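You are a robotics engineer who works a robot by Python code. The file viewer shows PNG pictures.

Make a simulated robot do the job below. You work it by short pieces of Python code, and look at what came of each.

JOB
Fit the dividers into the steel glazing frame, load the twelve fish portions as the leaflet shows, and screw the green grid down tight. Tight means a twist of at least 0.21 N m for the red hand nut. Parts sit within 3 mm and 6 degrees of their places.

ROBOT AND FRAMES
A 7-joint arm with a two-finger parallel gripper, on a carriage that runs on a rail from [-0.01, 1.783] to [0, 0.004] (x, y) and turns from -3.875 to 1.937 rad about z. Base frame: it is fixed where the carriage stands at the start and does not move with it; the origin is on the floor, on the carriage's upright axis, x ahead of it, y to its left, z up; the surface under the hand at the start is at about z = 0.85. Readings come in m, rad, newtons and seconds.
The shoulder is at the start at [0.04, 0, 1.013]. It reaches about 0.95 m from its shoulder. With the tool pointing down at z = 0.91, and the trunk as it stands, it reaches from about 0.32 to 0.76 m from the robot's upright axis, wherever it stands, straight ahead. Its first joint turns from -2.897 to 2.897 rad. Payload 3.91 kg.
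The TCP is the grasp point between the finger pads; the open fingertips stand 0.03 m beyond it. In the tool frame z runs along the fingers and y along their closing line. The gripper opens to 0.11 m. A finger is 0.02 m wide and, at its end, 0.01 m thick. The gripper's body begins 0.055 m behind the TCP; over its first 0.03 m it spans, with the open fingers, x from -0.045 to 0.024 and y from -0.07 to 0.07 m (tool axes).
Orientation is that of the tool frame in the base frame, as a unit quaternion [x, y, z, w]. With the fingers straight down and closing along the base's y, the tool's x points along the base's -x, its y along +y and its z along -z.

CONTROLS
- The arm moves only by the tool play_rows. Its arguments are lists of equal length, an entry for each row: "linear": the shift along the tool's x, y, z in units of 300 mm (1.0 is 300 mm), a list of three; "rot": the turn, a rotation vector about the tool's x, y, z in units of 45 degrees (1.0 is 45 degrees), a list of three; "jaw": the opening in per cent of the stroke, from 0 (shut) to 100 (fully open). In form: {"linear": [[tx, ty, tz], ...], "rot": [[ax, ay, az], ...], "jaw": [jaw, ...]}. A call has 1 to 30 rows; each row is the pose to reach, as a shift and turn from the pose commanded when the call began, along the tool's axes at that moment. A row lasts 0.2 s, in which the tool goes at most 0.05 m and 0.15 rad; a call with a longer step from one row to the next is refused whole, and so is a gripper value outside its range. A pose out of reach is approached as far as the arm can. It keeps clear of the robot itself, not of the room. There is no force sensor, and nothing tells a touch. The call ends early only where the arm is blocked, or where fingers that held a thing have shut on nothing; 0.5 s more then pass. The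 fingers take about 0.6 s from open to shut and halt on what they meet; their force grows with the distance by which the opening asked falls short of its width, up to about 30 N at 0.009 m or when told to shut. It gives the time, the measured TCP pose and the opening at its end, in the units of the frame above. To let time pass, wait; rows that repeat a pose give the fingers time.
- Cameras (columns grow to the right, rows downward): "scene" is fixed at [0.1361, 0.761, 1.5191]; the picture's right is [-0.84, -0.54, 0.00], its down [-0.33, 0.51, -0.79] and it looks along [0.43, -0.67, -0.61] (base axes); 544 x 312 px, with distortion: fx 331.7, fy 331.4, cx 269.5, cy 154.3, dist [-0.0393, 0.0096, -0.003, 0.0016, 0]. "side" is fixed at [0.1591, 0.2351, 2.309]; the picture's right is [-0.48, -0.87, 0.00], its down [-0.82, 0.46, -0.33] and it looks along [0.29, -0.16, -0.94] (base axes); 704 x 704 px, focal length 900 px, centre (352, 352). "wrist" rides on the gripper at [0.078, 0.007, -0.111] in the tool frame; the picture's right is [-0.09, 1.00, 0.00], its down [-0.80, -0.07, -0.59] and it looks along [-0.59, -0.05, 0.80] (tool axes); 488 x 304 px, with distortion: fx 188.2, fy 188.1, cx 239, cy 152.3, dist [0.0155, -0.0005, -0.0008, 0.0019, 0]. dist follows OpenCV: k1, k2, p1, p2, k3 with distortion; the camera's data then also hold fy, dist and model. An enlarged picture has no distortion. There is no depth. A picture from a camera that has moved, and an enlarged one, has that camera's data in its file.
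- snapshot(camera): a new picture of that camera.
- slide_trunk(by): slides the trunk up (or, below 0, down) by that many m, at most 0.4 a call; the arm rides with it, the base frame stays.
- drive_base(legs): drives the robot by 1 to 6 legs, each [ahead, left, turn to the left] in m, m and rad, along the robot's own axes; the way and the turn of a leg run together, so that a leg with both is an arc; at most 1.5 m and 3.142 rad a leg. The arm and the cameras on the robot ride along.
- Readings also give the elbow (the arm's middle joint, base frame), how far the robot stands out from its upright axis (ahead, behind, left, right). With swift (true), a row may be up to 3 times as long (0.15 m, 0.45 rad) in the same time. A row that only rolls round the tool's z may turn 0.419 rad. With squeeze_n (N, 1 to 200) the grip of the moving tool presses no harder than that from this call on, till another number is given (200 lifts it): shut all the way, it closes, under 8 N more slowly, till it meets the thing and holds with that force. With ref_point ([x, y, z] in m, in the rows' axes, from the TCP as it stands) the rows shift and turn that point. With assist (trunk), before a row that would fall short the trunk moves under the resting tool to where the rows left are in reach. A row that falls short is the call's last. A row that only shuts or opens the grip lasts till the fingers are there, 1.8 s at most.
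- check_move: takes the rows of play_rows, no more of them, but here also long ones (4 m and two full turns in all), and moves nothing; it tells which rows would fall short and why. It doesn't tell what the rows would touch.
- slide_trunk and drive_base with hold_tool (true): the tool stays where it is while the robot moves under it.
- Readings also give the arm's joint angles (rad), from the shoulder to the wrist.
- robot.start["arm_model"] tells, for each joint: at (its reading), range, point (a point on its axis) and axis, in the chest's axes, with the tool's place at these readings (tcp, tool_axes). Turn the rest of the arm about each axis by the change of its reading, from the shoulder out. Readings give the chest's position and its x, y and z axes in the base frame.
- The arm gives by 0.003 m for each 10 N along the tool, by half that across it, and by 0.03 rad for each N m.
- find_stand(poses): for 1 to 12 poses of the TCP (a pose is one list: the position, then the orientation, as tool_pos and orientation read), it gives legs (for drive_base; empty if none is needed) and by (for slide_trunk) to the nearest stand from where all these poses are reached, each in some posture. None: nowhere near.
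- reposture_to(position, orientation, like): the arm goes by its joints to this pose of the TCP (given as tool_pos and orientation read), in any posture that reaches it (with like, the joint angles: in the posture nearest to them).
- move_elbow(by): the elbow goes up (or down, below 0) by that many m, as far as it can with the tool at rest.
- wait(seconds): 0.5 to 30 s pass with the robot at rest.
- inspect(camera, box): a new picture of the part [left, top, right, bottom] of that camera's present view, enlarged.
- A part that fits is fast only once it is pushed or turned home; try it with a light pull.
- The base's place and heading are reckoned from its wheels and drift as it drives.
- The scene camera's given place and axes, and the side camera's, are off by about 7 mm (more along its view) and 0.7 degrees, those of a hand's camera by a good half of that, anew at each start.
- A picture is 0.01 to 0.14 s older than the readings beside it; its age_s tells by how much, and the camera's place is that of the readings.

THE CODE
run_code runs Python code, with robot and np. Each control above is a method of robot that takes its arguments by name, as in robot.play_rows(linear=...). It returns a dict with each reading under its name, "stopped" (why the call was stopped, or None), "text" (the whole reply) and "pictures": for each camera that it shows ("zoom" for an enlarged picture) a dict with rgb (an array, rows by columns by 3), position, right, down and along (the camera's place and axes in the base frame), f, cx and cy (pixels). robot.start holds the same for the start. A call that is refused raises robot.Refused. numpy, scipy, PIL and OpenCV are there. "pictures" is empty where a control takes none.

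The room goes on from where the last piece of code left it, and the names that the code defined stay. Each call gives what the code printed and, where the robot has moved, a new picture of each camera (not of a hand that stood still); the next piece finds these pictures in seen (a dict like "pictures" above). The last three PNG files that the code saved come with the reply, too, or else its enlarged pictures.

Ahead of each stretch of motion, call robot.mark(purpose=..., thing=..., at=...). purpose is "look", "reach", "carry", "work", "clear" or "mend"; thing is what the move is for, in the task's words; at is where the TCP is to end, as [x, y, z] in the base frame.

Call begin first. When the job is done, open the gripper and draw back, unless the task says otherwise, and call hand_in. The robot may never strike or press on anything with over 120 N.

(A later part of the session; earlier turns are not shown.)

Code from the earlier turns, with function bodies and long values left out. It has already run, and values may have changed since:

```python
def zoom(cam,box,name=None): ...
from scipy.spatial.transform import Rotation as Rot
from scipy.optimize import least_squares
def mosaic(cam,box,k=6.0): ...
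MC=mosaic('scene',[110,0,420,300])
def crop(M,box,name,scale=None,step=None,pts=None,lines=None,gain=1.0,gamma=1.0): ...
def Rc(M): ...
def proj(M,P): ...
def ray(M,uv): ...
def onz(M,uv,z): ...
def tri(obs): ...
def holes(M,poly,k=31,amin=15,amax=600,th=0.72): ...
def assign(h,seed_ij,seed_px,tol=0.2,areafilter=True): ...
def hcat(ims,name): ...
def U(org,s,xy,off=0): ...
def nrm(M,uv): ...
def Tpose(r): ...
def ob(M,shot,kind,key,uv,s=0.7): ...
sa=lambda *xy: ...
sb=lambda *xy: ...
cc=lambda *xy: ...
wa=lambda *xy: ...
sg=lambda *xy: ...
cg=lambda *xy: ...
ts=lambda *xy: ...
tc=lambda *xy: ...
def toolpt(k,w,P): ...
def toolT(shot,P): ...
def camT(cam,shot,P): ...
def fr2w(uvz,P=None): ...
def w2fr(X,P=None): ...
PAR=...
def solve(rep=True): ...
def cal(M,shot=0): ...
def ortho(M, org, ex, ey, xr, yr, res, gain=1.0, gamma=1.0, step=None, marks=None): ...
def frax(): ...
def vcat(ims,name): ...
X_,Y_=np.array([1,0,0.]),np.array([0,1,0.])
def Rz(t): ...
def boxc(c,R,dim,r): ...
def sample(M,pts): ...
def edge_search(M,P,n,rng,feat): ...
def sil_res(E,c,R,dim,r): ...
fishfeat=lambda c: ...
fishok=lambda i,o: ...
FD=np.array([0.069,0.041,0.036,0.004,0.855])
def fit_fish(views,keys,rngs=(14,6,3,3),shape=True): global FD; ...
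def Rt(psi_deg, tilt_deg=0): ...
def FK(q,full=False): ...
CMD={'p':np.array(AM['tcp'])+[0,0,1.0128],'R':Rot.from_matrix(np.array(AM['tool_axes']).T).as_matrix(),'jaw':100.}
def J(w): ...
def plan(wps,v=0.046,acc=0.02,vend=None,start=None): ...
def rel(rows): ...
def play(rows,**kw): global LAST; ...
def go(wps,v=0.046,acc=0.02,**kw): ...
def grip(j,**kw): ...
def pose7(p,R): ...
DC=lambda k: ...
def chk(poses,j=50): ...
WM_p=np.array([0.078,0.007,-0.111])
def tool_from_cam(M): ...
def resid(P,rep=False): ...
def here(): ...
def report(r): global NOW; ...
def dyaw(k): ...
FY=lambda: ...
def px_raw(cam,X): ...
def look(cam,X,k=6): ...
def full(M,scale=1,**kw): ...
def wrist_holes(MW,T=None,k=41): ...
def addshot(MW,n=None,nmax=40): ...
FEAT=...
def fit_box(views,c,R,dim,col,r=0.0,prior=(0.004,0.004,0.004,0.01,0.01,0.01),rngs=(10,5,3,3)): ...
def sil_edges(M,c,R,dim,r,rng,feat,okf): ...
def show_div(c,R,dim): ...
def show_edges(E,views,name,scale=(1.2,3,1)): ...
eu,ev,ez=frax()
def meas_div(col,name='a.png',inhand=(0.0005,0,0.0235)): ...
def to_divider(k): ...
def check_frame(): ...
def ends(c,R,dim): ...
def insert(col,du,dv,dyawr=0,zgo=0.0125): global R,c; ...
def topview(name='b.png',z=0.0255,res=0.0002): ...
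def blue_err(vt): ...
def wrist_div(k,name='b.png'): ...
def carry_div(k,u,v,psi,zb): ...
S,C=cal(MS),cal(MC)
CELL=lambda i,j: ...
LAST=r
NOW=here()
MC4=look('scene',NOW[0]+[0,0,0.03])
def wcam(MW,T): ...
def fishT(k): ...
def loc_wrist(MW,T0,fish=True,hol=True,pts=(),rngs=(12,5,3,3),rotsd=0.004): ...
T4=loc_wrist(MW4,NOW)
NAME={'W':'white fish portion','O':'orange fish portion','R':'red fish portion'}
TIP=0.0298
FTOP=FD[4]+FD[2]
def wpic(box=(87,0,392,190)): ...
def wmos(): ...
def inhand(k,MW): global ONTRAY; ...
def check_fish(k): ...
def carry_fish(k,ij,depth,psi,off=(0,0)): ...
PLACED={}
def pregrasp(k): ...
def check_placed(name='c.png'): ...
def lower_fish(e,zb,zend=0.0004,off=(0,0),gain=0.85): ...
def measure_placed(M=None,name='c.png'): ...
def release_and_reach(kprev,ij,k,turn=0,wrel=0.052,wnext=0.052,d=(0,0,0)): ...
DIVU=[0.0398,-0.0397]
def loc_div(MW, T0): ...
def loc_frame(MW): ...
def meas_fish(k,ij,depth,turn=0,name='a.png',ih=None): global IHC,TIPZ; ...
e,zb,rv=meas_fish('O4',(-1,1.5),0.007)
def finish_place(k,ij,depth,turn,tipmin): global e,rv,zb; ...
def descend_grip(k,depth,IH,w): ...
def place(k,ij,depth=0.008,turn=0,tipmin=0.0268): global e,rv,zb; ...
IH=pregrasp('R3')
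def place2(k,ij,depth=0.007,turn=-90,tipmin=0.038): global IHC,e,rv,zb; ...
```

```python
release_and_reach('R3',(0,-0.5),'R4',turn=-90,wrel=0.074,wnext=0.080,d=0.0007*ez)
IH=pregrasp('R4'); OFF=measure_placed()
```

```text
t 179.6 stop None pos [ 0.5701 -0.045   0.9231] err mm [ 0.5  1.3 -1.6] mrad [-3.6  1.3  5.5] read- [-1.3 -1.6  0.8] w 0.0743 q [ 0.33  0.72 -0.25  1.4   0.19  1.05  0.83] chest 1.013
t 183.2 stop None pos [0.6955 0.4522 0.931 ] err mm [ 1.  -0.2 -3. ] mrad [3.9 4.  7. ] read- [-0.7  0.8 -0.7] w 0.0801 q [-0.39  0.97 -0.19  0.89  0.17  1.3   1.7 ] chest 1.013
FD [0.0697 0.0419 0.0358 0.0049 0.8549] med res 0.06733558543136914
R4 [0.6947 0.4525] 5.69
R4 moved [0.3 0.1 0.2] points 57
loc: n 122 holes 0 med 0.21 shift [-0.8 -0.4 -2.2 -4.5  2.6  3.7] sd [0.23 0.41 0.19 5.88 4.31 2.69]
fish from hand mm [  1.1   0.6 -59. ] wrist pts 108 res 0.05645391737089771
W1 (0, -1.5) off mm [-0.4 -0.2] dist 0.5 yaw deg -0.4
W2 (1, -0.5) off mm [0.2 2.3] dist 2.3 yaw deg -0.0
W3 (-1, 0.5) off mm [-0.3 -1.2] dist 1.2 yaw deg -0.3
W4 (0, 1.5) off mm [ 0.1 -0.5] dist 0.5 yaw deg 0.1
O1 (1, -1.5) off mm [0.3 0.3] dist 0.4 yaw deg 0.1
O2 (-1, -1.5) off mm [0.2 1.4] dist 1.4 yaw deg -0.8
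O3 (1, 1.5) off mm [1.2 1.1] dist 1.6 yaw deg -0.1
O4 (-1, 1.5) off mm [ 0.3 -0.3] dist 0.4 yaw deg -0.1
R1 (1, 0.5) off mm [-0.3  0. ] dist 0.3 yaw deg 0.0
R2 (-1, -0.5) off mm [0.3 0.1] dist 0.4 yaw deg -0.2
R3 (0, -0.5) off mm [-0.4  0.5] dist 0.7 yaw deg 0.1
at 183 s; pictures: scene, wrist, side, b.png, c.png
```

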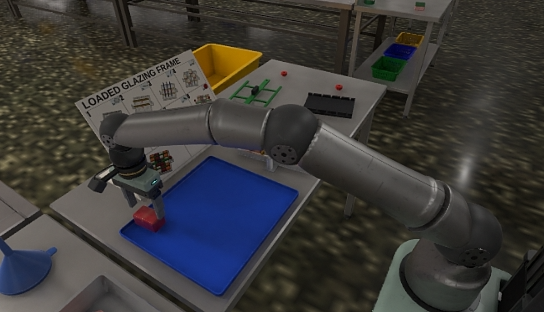

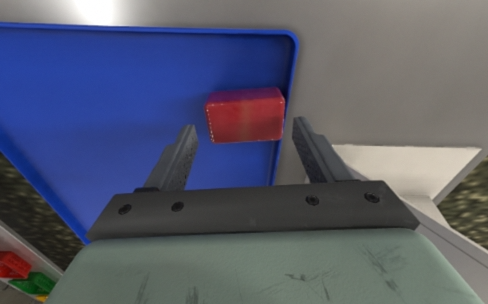

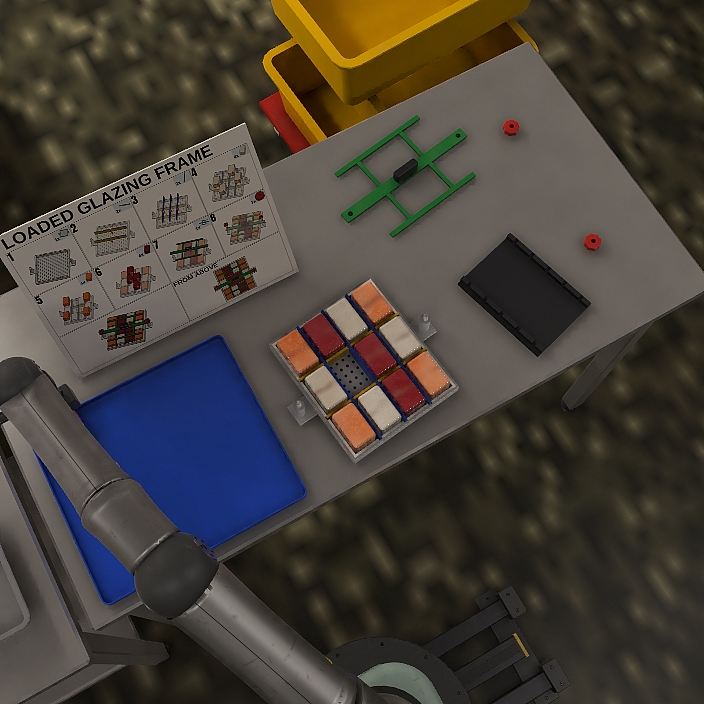

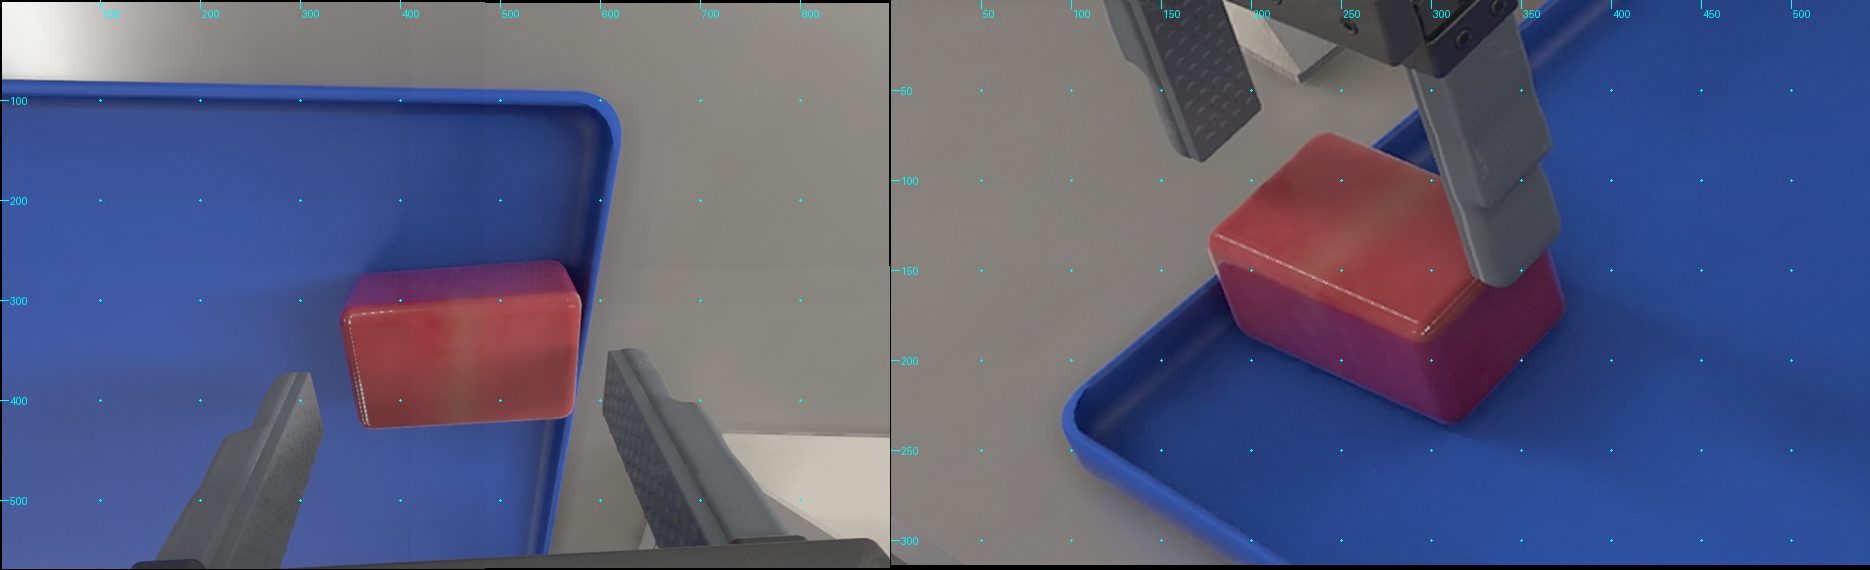

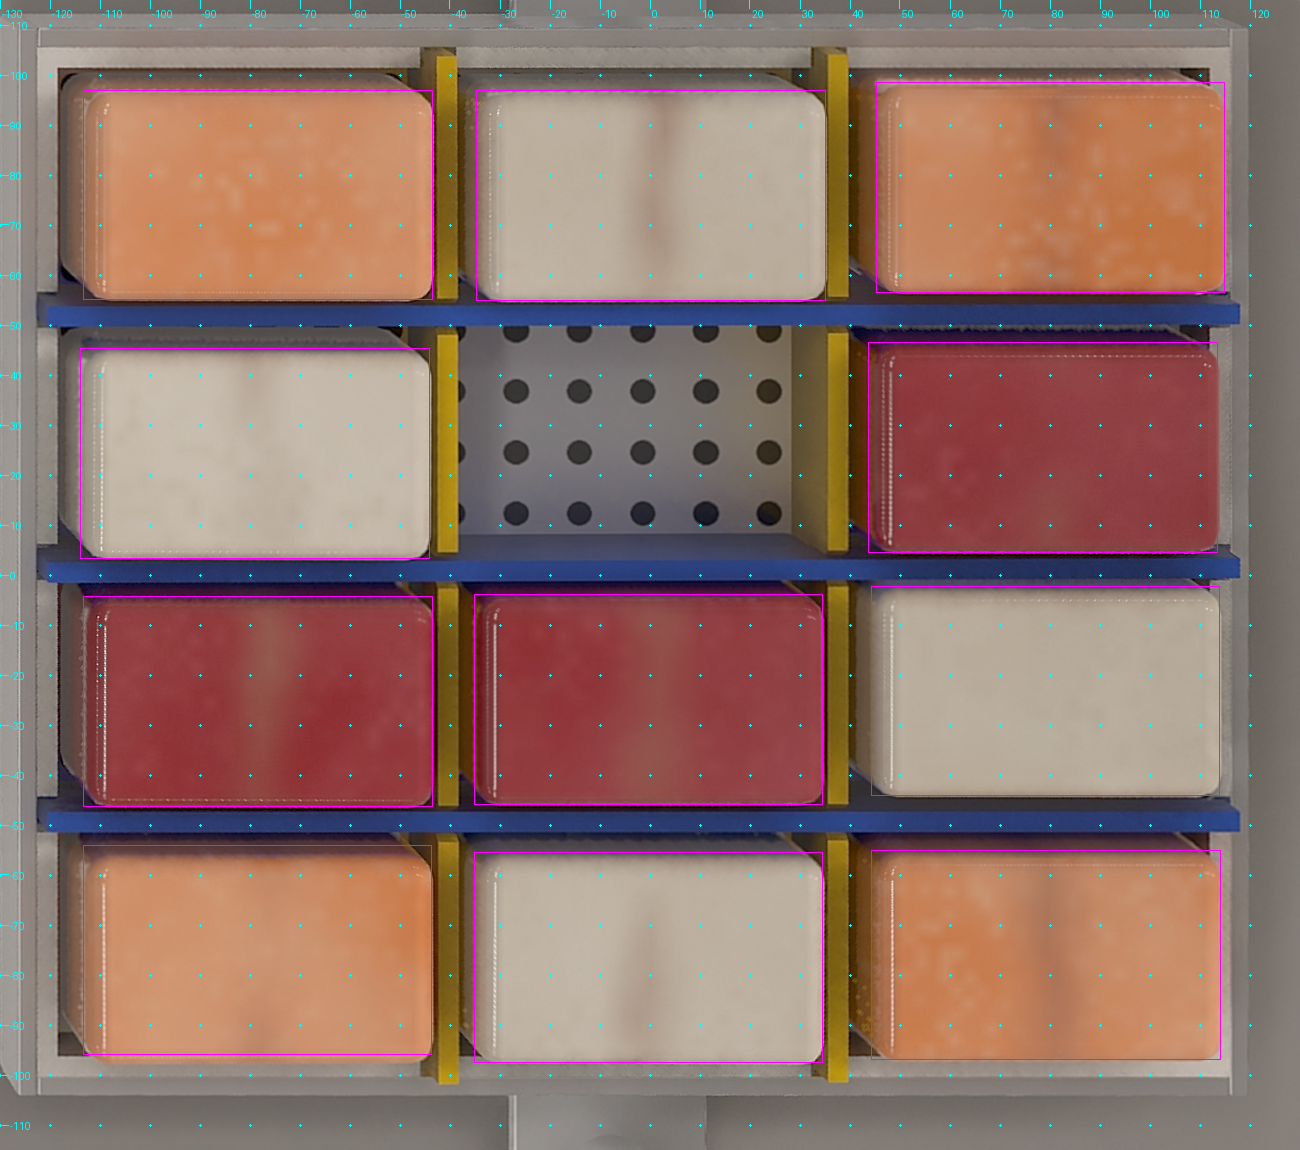

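```python
CMD['p']=CMD['p']+[0,0,-0.0008]
place2('R4',(0,0.5))
```

```text
t 184.3 stop None pos [0.697  0.4534 0.9135] err mm [ 1.9  0.7 -0.7] mrad [ 3.5 -0.2  5.1] read- [-1.4  0.6 -1.3] w 0.0801 q [-0.4   0.99 -0.19  0.9   0.17  1.26  1.7 ] chest 1.0131
t 185.3 stop None pos [0.697  0.4532 0.9139] err mm [ 1.9  0.5 -0.3] mrad [ 1.9  3.9 -1.3] read- [-1.4  0.9 -1.5] w 0.0681 q [-0.4   0.99 -0.19  0.9   0.17  1.26  1.71] chest 1.013
t 189.1 stop None pos [0.5619 0.0059 0.9449] err mm [-1.2  1.7  0.4] mrad [-6.6  1.4 -3.1] read- [ 1.1 -0.6 -2.2] w 0.0681 q [ 0.22  0.62 -0.29  1.51  0.19  1.03  0.9 ] chest 1.013
loc_div: n [46, 34, 45, 9] med 0.12 pos-CMD [-0.7  1.3  0.9] sd [0.21 0.13 0.18 1.81 2.75 0.7 ]
numpy/_core/fromnumeric.py:3860: RuntimeWarning: Mean of empty slice.
  return _methods._mean(a, axis=axis, dtype=dtype,
numpy/_core/_methods.py:144: RuntimeWarning: invalid value encountered in scalar divide
  ret = ret.dtype.type(ret / rcount)
 n 111 med res mm 0.043 sd [0.05 0.08 0.09 2.94 2.75 2.16 0.05] grow -0.52
R4 off cell mm [-0.65  1.72] bottom above floor 30.42 rot mrad [-1.  -1.8 -7.9] in hand [ 0.6 -0.1 40.2] tip 58.7
adjusted [-0.0007  0.0017] 0.030392881874489904 [ 0.0006 -0.0001  0.0402]
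t 190.4 stop None pos [0.5635 0.0049 0.9247] err mm [-0.   1.6  0.9] mrad [-5.  -1.5 -3.6] read- [ 0.4 -0.2 -1.6] w 0.0681 q [ 0.23  0.65 -0.28  1.52  0.2   0.99  0.89] chest 1.013
loc_div: n [46, 23, 57, 8] med 0.1 pos-CMD [-0.5  0.7  0.9] sd [0.12 0.1  0.17 1.74 2.06 0.79]
R4 off cell mm [-0.14  0.2 ] bottom above floor 9.71 rot mrad [-0.  0. -0.] in hand [ 0.6 -0.1 40.2] tip 38.0
at 190 s; pictures: scene, wrist, side, a.png
```

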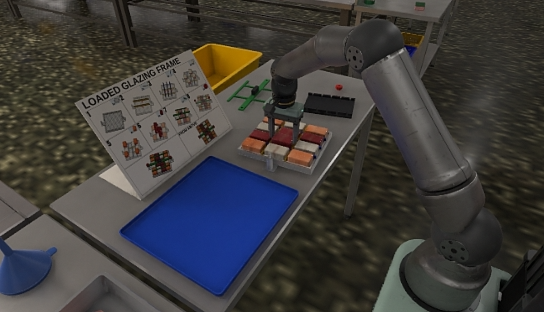

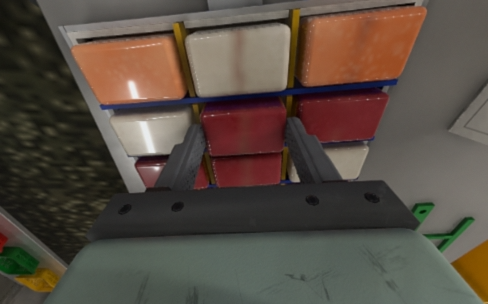

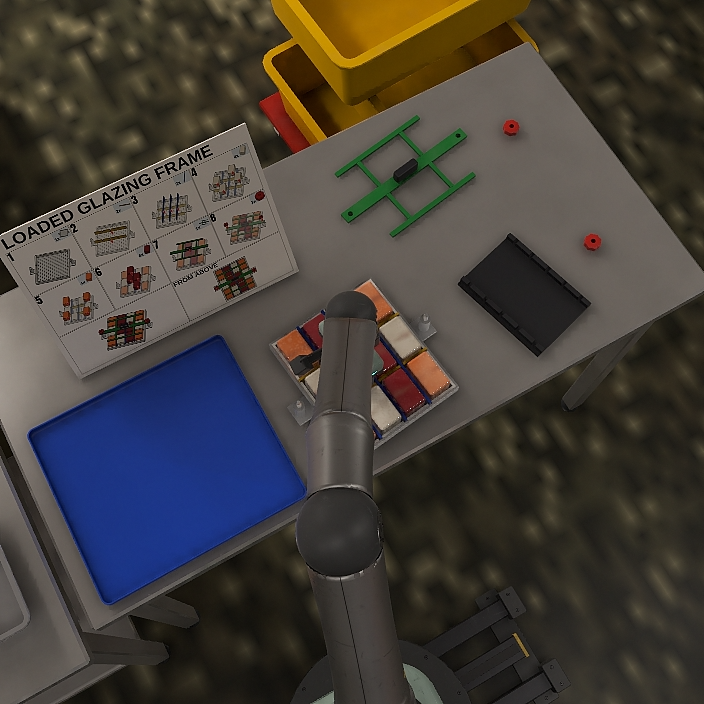

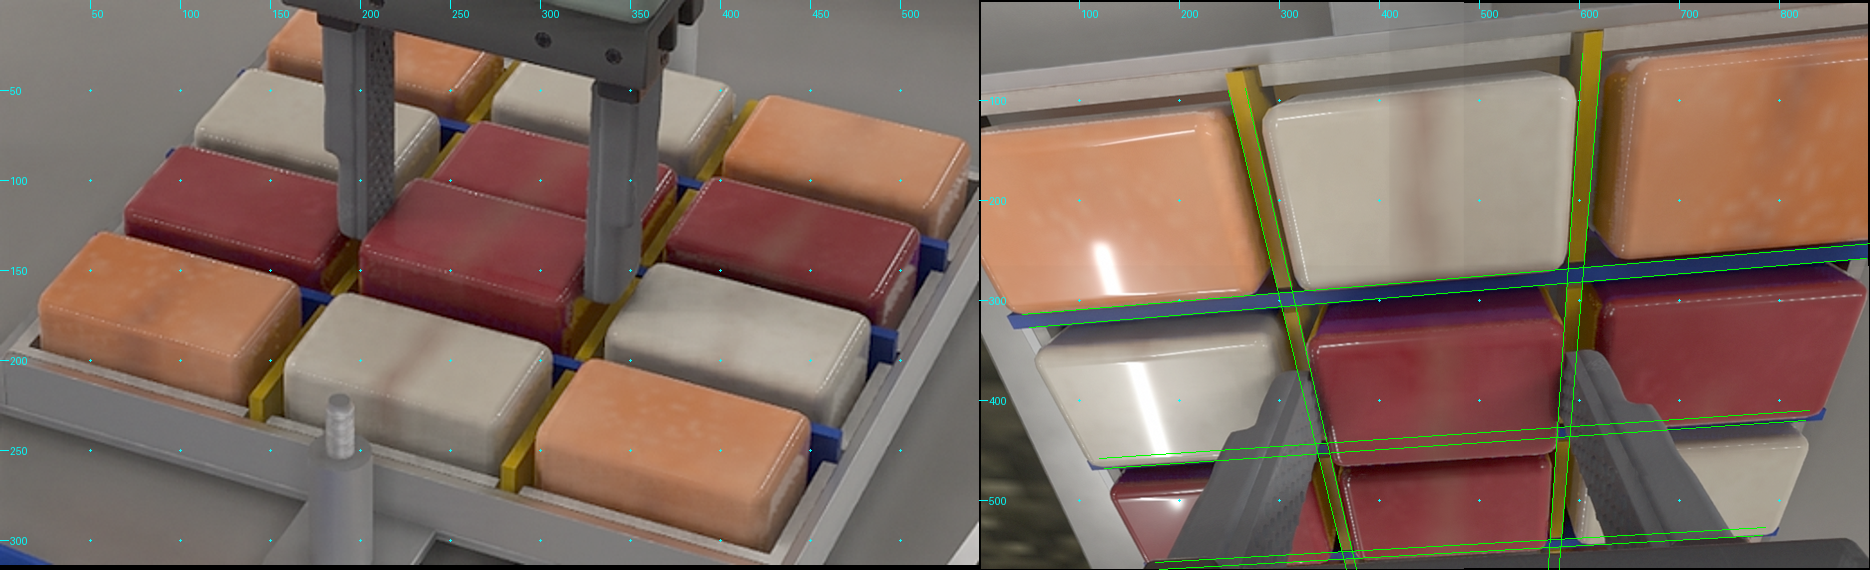

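```python
Sg=cal(mosaic('side',[325,105,530,245])); Cg=cal(mosaic('scene',[222,62,350,118]))
GC=(PAR['GR']+PAR['GL'])/2; gv=PAR['GL']-PAR['GR']; gv[2]=0; gv/=np.linalg.norm(gv); gu=np.cross(gv,ez); gyaw=np.degrees(np.arctan2(gu[1],gu[0]))
print(GC,gyaw,np.linalg.norm(PAR['GL']-PAR['GR']),PAR['N1'],PAR['N2'],[w2fr(PAR[k]) for k in('SL','SR','PL','PR')])
FEAT['K']=(lambda c:-c[...,1],lambda i,o:(i[:,1]<o[:,1]-12))
x=np.array([0,0,0.05,0.016,0.024,0.004]); Rg=Rz(np.radians(gyaw))
for rng in (10,5,3):
    cx=lambda x:GC+Rg@[x[0],x[1],x[4]/2]
    E=sum([sil_edges(M,cx(x),Rg,x[[3,2,4]],x[5],rng,*FEAT['K']) for M in (Sg,Cg)],[])
    x=least_squares(lambda x:np.r_[sil_res(E,cx(x),Rg,x[[3,2,4]],x[5])/0.0002,(x[5]-0.004)/0.001],x,loss='soft_l1',x_scale=1e-3).x
print('handle',x)
ortho(Sg,GC,gv,-gu,(-0.15,0.15),(-0.095,0.095),0.0002,gamma=0.7).save('a.png')
def nutviews(n,Ms,Mc):
    d=Mc['position']-n; d[2]=0; d/=np.linalg.norm(d); side=np.cross(ez,d)
    return [ortho(Ms,n,X_,Y_,(-0.022,0.022),(-0.022,0.022),0.0001,gamma=0.6),ortho(Mc,n,side,ez,(-0.022,0.022),(-0.03,0.014),0.0001,gamma=0.6)]
hcat(nutviews(PAR['N1'],look('side',PAR['N1']),Cg)+nutviews(PAR['N2'],Sg,Cg),'b.png')
d=C['position']-PAR['SL']; d[2]=0; d/=np.linalg.norm(d)
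hcat([ortho(C,PAR['SL'],np.cross(ez,d),ez,(-0.022,0.022),(-0.03,0.014),0.0001,gamma=0.6),ortho(MC4,T4[0]+T4[1]@[0,0.02,0],T4[1][:,0],ez,(-0.07,0.11),(-0.03,0.16),0.0003,gamma=0.6),ortho(cal(MC),toolT(0,PAR)[0]+[0,0.02,0],-X_,ez,(-0.07,0.11),(-0.03,0.2),0.0003,gamma=0.6)],'c.png')
```

```text
[ 0.8578 -0.2731  0.8565] 10.208185712712751 0.25957396040899666 [ 0.574  -0.4942  0.8679] [ 0.8447 -0.4939  0.8679] [array([-0.0001,  0.1296,  0.0556]), array([-0.0002, -0.1296,  0.0555]), array([-0.0002,  0.1296,  0.0381]), array([-0.0002, -0.1298,  0.0381])]
handle [0.     0.     0.0505 0.0162 0.0247 0.0053]
at 190 s; pictures: a.png, b.png, c.png
```

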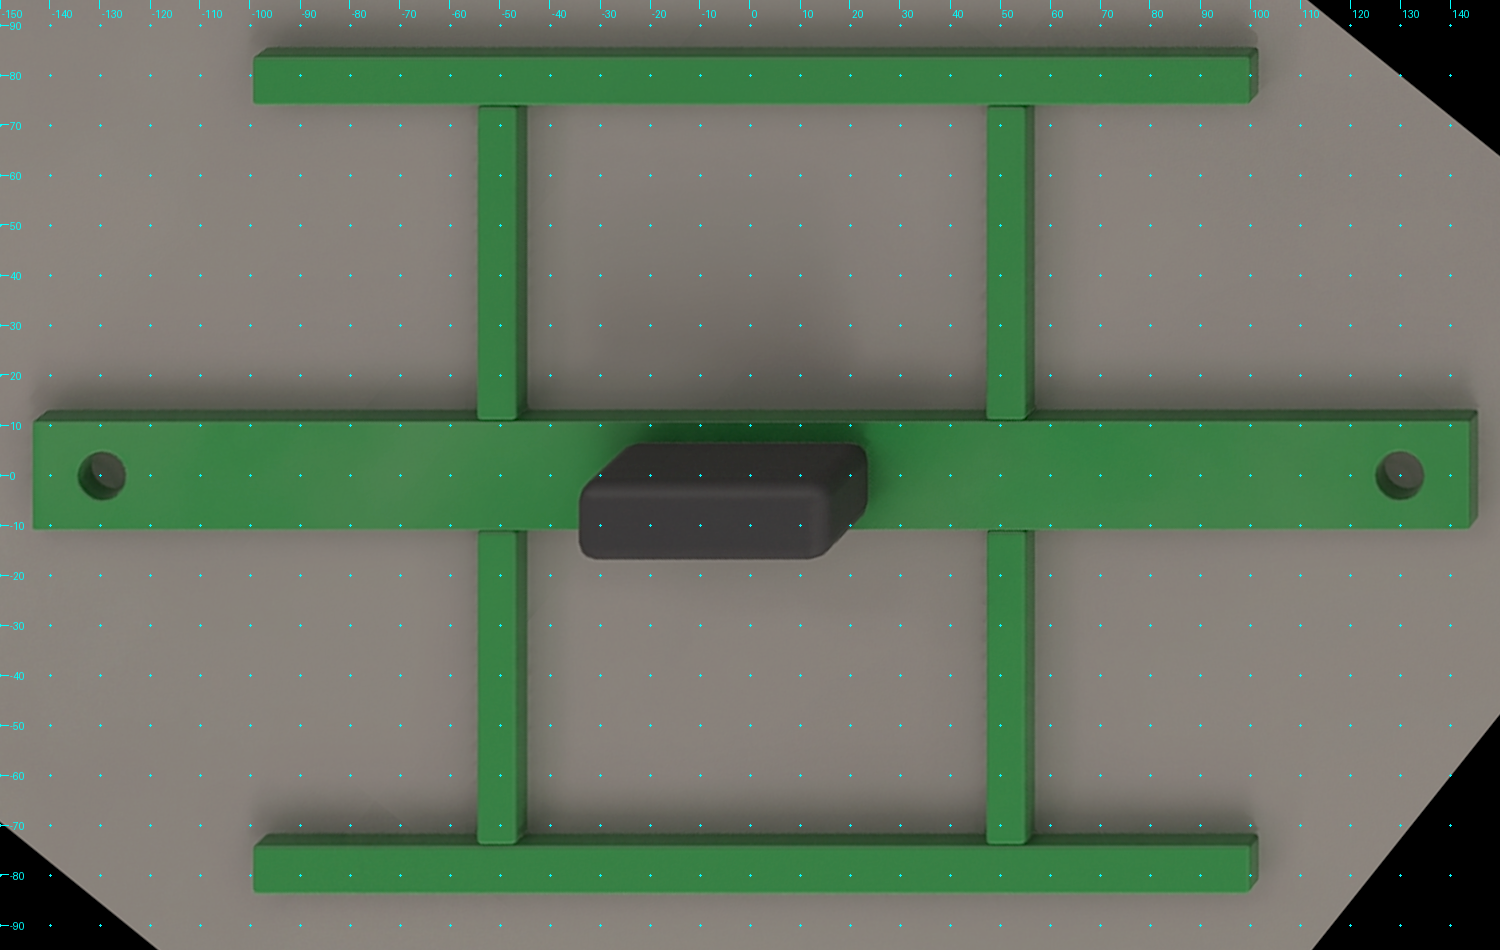

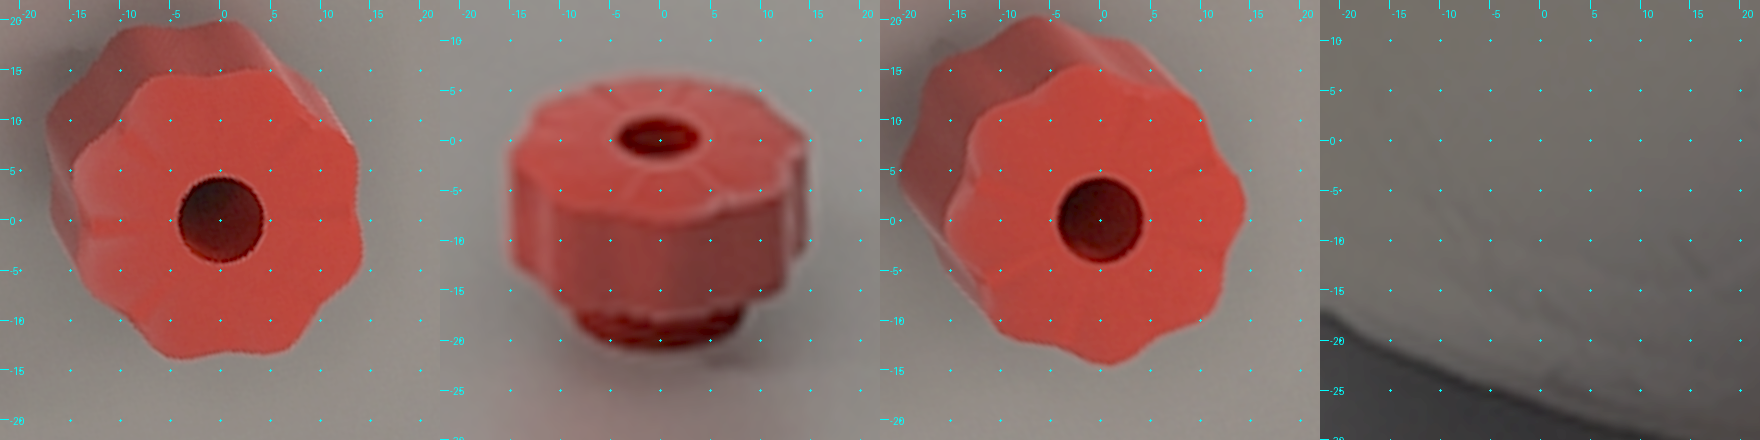

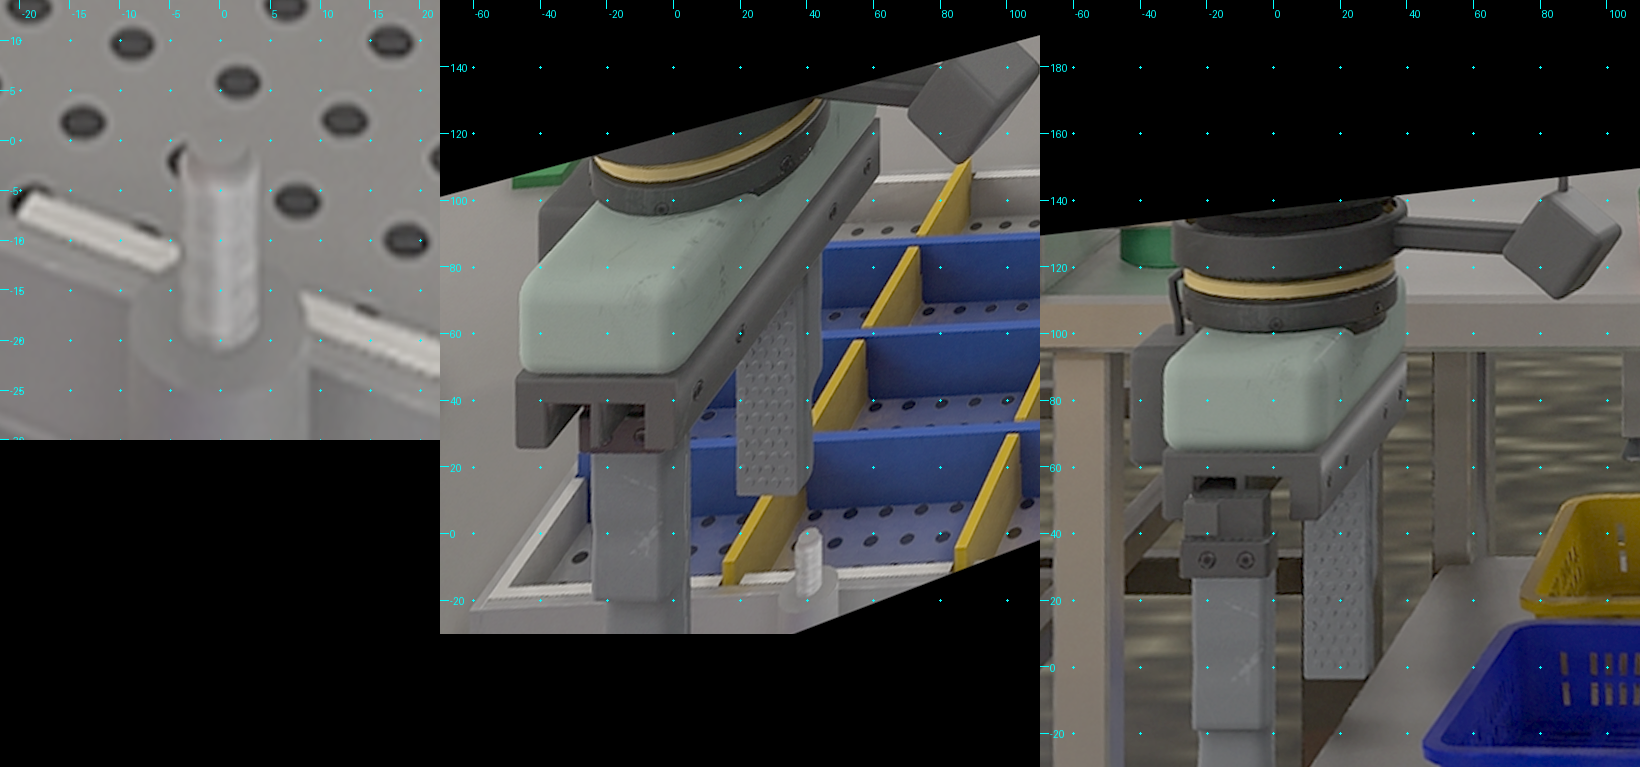

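```python
p=CMD['p']+0.0007*ez
robot.mark(purpose='clear',thing=NAME['R'],at=[0.58,float(p[1]),1.0])
play([(p,CMD['R'],J(0.074))]); PLACED['R4']=(0,0.5)
go([(np.r_[p[:2],0.955],None,None,0.015),([0.58,p[1],1.0],Rt(-55),J(0.074),0)])
before=dict(CMD); now_before=NOW
Rgr=Rt(gyaw,-45); HG=np.array([0.002,0,0.0235]); pg=GC+[0,0,0.014]-Rgr@HG
robot.mark(purpose='reach',thing='green grid',at=[*map(float,pg)])
r=robot.drive_base(legs=[[0.002,-0.24,0]]); LAST=r; print(r['text'])
NOW=here(); print(NOW[0]-now_before[0],Rot.from_matrix(NOW[1]@now_before[1].T).as_rotvec())
MW5=mosaic('wrist',[0,0,488,304],k=3); MC5=look('scene',NOW[0]+[0,0,0.04])
full(MW5,1,gamma=0.7).save('a.png'); full(MC5,2.5,gamma=0.6).save('b.png'); OFF=measure_placed()
```

```text
t 191.4 stop None pos [0.564  0.0042 0.9252] err mm [0.5 0.9 0.7] mrad [-4.9 -1.  -2.3] read- [-0.2 -0.7 -1.5] w 0.0741 q [ 0.23  0.65 -0.28  1.52  0.2   0.99  0.89] chest 1.013
t 193.1 stop None pos [0.5818 0.0037 1.0013] err mm [1.8 0.4 1.3] mrad [-0.5  0.5  2. ] read- [-1.2 -0.5 -0.6] w 0.0741 q [ 0.29  0.6  -0.18  1.36  0.11  1.19  0.47] chest 1.013
time: 195.1
tool_pos: [0.582, -0.2382, 1.0003]
orientation: [0.462, 0.887, -0.001, 0.0]
gripper_width: 0.0741
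joint angles: [0.291, 0.604, -0.185, 1.363, 0.112, 1.187, 0.473]
elbow: [0.2751, -0.0801, 1.3075]
trunk travel left (down, up): [-0.459, 0.131]
robot x, y, heading: [0.0008, -0.0059, -0.003]
stands out: [0.643, 0.209, 1.995, 0.289]
chest position: [0.0018, -0.0004, 1.0134]
chest axes: [[1.0, -0.003, 0.0], [0.003, 1.0, 0.0], [0.0, 0.0, 1.0]]
[ 0.0008 -0.2428  0.0001] [ 0.0006  0.0003 -0.0008]
W1 (0, -1.5) off mm [-0.4 -0.2] dist 0.5 yaw deg -0.4
W2 (1, -0.5) off mm [0.2 2.3] dist 2.3 yaw deg -0.0
W3 (-1, 0.5) off mm [-0.3 -1.2] dist 1.2 yaw deg -0.3
W4 (0, 1.5) off mm [ 0.1 -0.5] dist 0.5 yaw deg 0.1
O1 (1, -1.5) off mm [0.3 0.3] dist 0.4 yaw deg 0.2
O2 (-1, -1.5) off mm [0.2 1.2] dist 1.2 yaw deg -0.3
O3 (1, 1.5) off mm [1.2 1.1] dist 1.6 yaw deg -0.1
O4 (-1, 1.5) off mm [ 0.3 -0.3] dist 0.4 yaw deg -0.2
R1 (1, 0.5) off mm [-0.2  0. ] dist 0.2 yaw deg -0.0
R2 (-1, -0.5) off mm [0.3 0.1] dist 0.4 yaw deg -0.2
R3 (0, -0.5) off mm [-0.4  0.5] dist 0.7 yaw deg 0.1
R4 (0, 0.5) off mm [-0.1 -0.6] dist 0.6 yaw deg -0.2
at 195 s; pictures: scene, wrist, side, a.png, b.png, c.png
```

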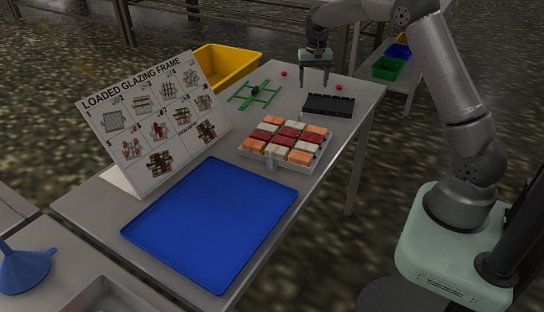

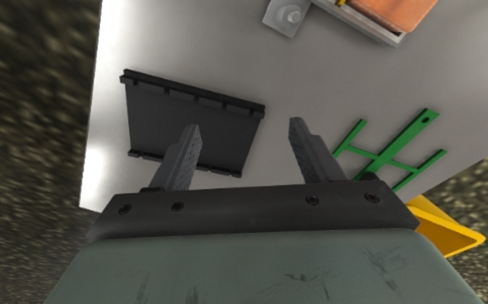

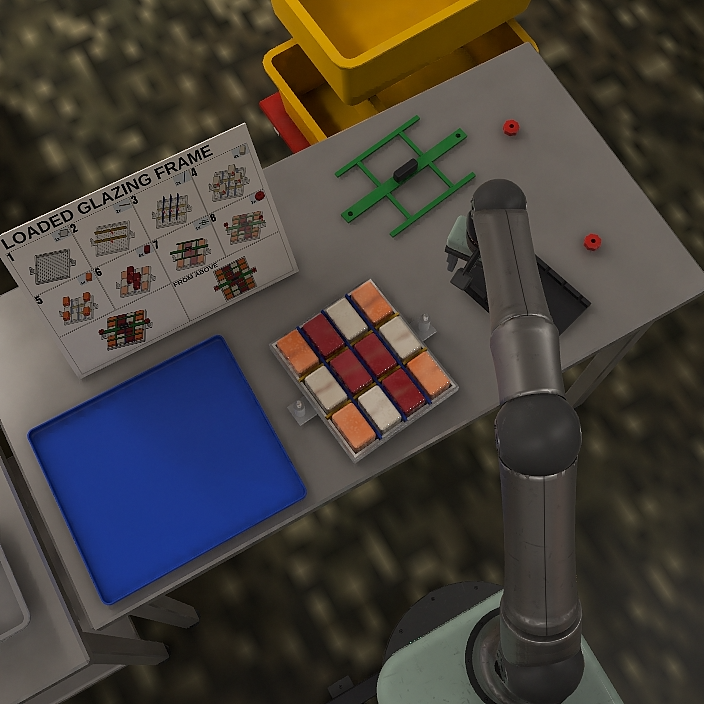

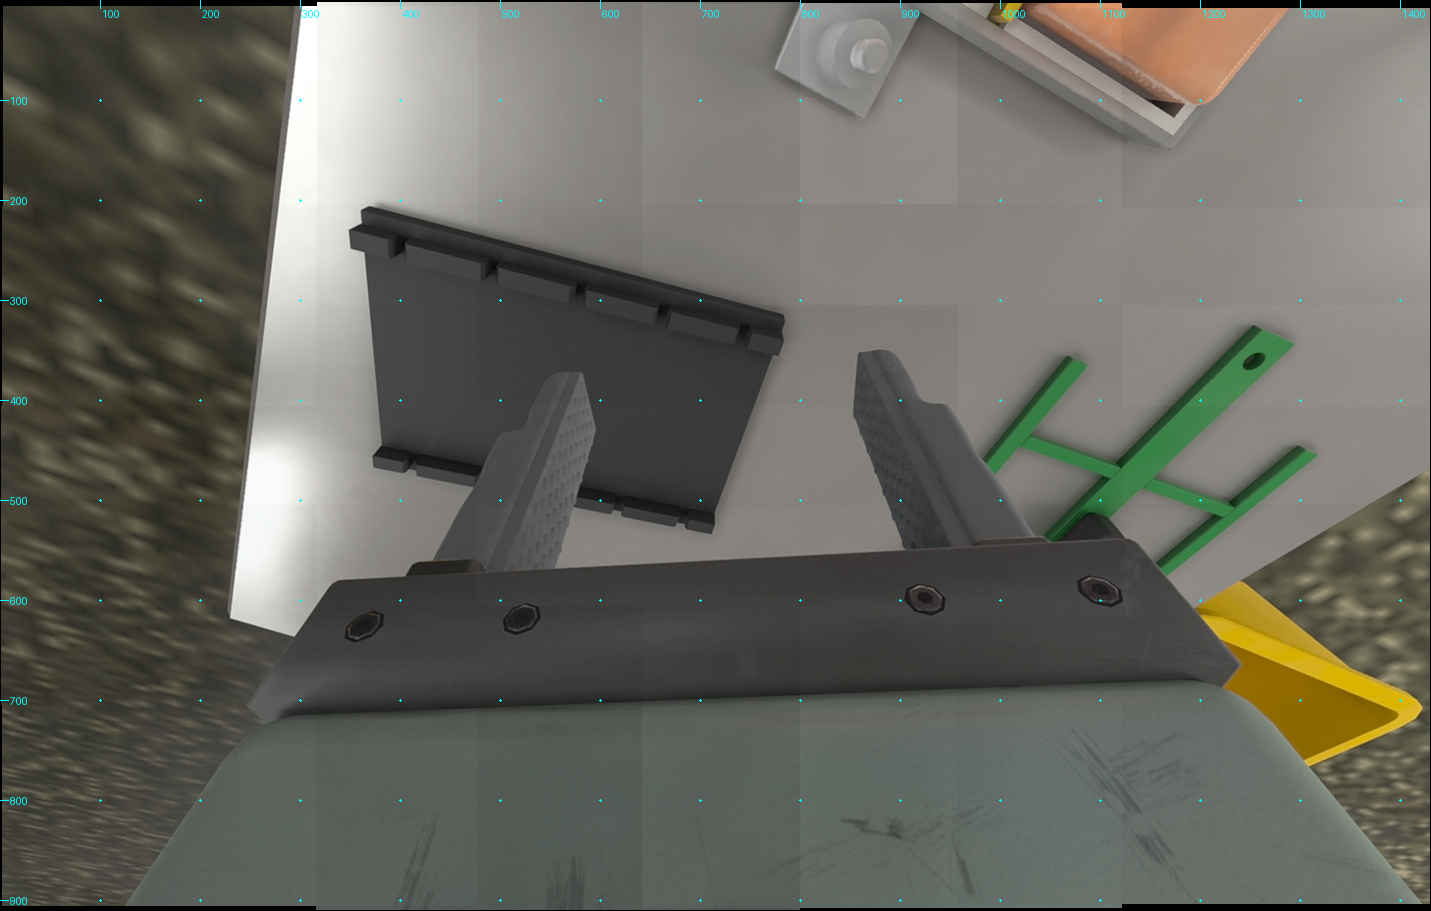

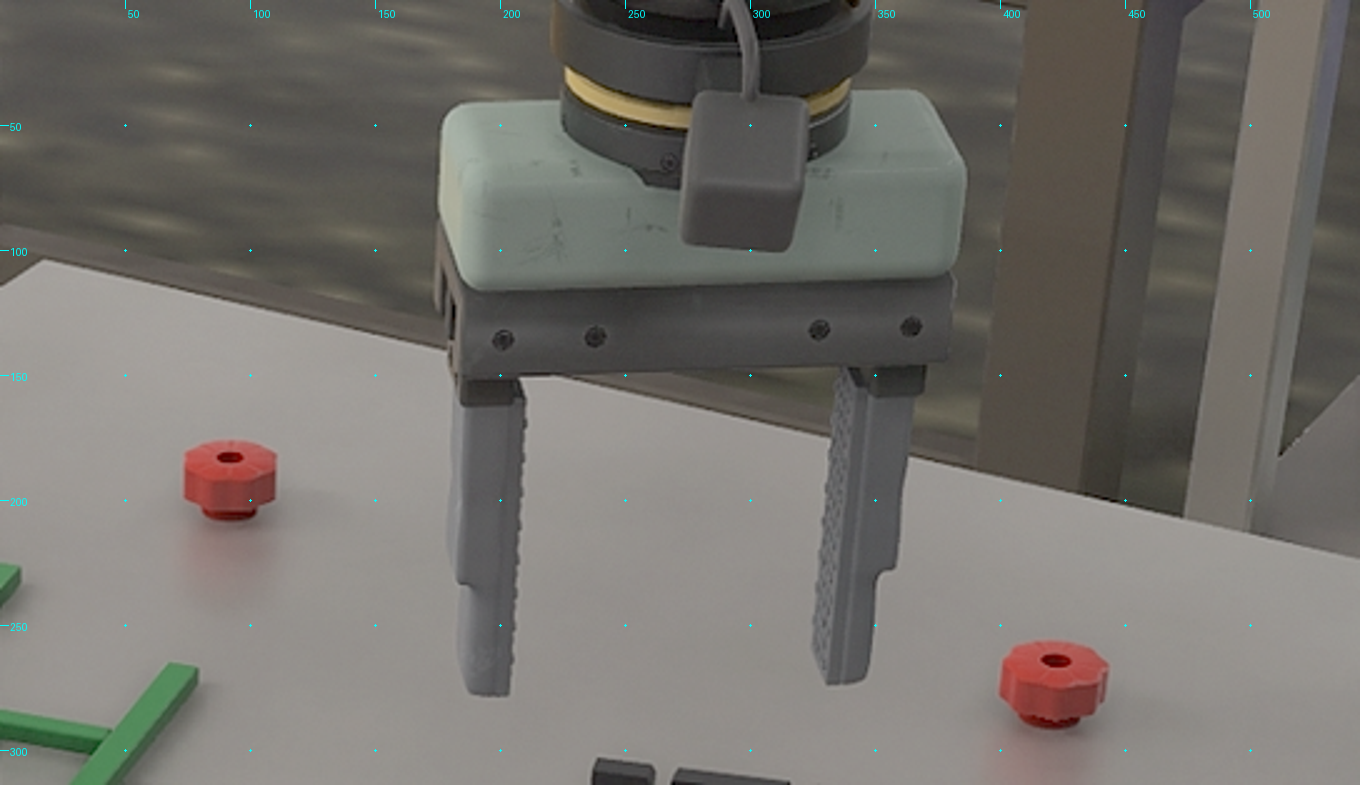

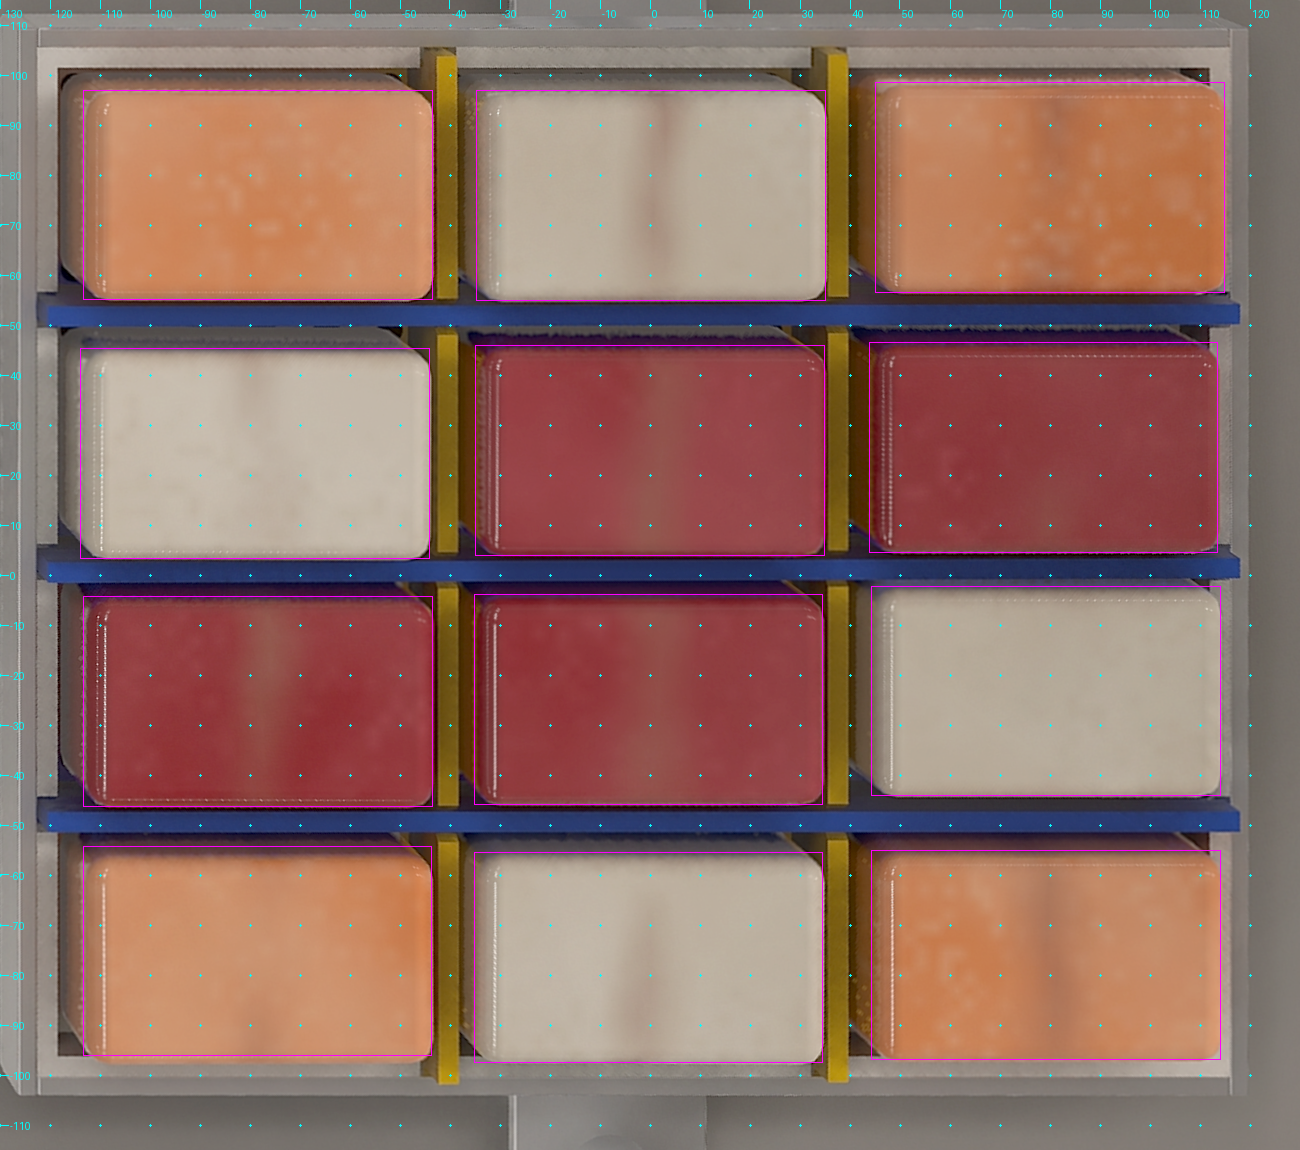

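```python
def loc_pts(MW,wp,tp,T0=None):
    T0=T0 or NOW; T=lambda x:(T0[0]+x[:3],Rot.from_rotvec(x[3:]).as_matrix()@T0[1])
    def f(x):
        p,R=T(x); o=[x/[.002,.002,.0015,.002,.002,.002]]
        if MW is not None: M=wcam(MW,T(x)); o+=[(proj(M,X)-uv)/0.8 for X,uv in wp]
        return np.concatenate(o+[(proj(M_,p+R@X)-uv)/0.6 for M_,X,uv in tp])
    s=least_squares(f,np.zeros(6),x_scale=1e-3); print('shift from reading',(s.x*1000).round(1),'res',s.fun[6:].round(1)); return T(s.x)
T5=loc_pts(MW5,[(PAR['SR'],(869,56)),(PAR['GL'],(1253.5,360.5))],[(MC5,toolpt(k,0,PAR),U((0,0),2.5,v)) for k,v in dict(bs1=(503.5,339.5),bs2=(595.5,336.5),bs3=(819,329.5),bs4=(911,326.5)).items()])
CMD['p']=T5[0]-[0.0005,0,0.0005]; CMD['R']=Rz(0.0)@before['R']; print(CMD['p'],Rot.from_matrix(T5[1]@CMD['R'].T).as_rotvec())
pre=pg-0.018*gu+0.036*ez
rows=plan([(pre-0.03*gu+0.03*ez,Rgr,J(0.068),0.03),(pre,None,None,0,0.02)]); print(len(rows))
t=robot.check_move(**rel(rows+[(pg,Rgr,60),(pg+0.05*ez,Rgr,60)]))['text']; print(t)
if t.startswith('every'):
    play(rows)
    MW6=mosaic('wrist',[0,0,488,200],k=3); a=look('scene',GC+[0,0,0.05],k=5); b=look('side',GC+[0,0,0.01],k=4)
    full(MW6,1,gamma=0.7,pts=proj(wcam(MW6,NOW),[PAR['GL'],PAR['GR'],PAR['N2']])).save('a.png'); hcat([full(a,2,gamma=0.6,pts=proj(a,[PAR['GL'],PAR['GR']])),full(b,1,gamma=0.6,pts=proj(b,[PAR['GL'],PAR['GR']]))],'b.png')
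```

```text
shift from reading [-0.2  1.2  0.2  2.3 -0.2 -5.6] res [ 4.4  0.7 -2.1 -1.2 -1.6 -0.5 -1.1 -0.2 -1.   0.3 -0.8  0.5]
[ 0.5819 -0.2379  1.0011] [ 0.0024  0.0006 -0.0044]
15
every row is in reach
t 199.1 stop None pos [ 0.8257 -0.2779  0.9218] err mm [ 0.6  1.  -2.7] mrad [-3.9  0.1 -1.1] read- [ 0.7 -1.6  0.4] w 0.0678 q [ 0.59  1.14  0.41  0.78  0.18  0.62 -0.83] chest 1.0141
at 199 s; pictures: scene, wrist, side, a.png, b.png
```

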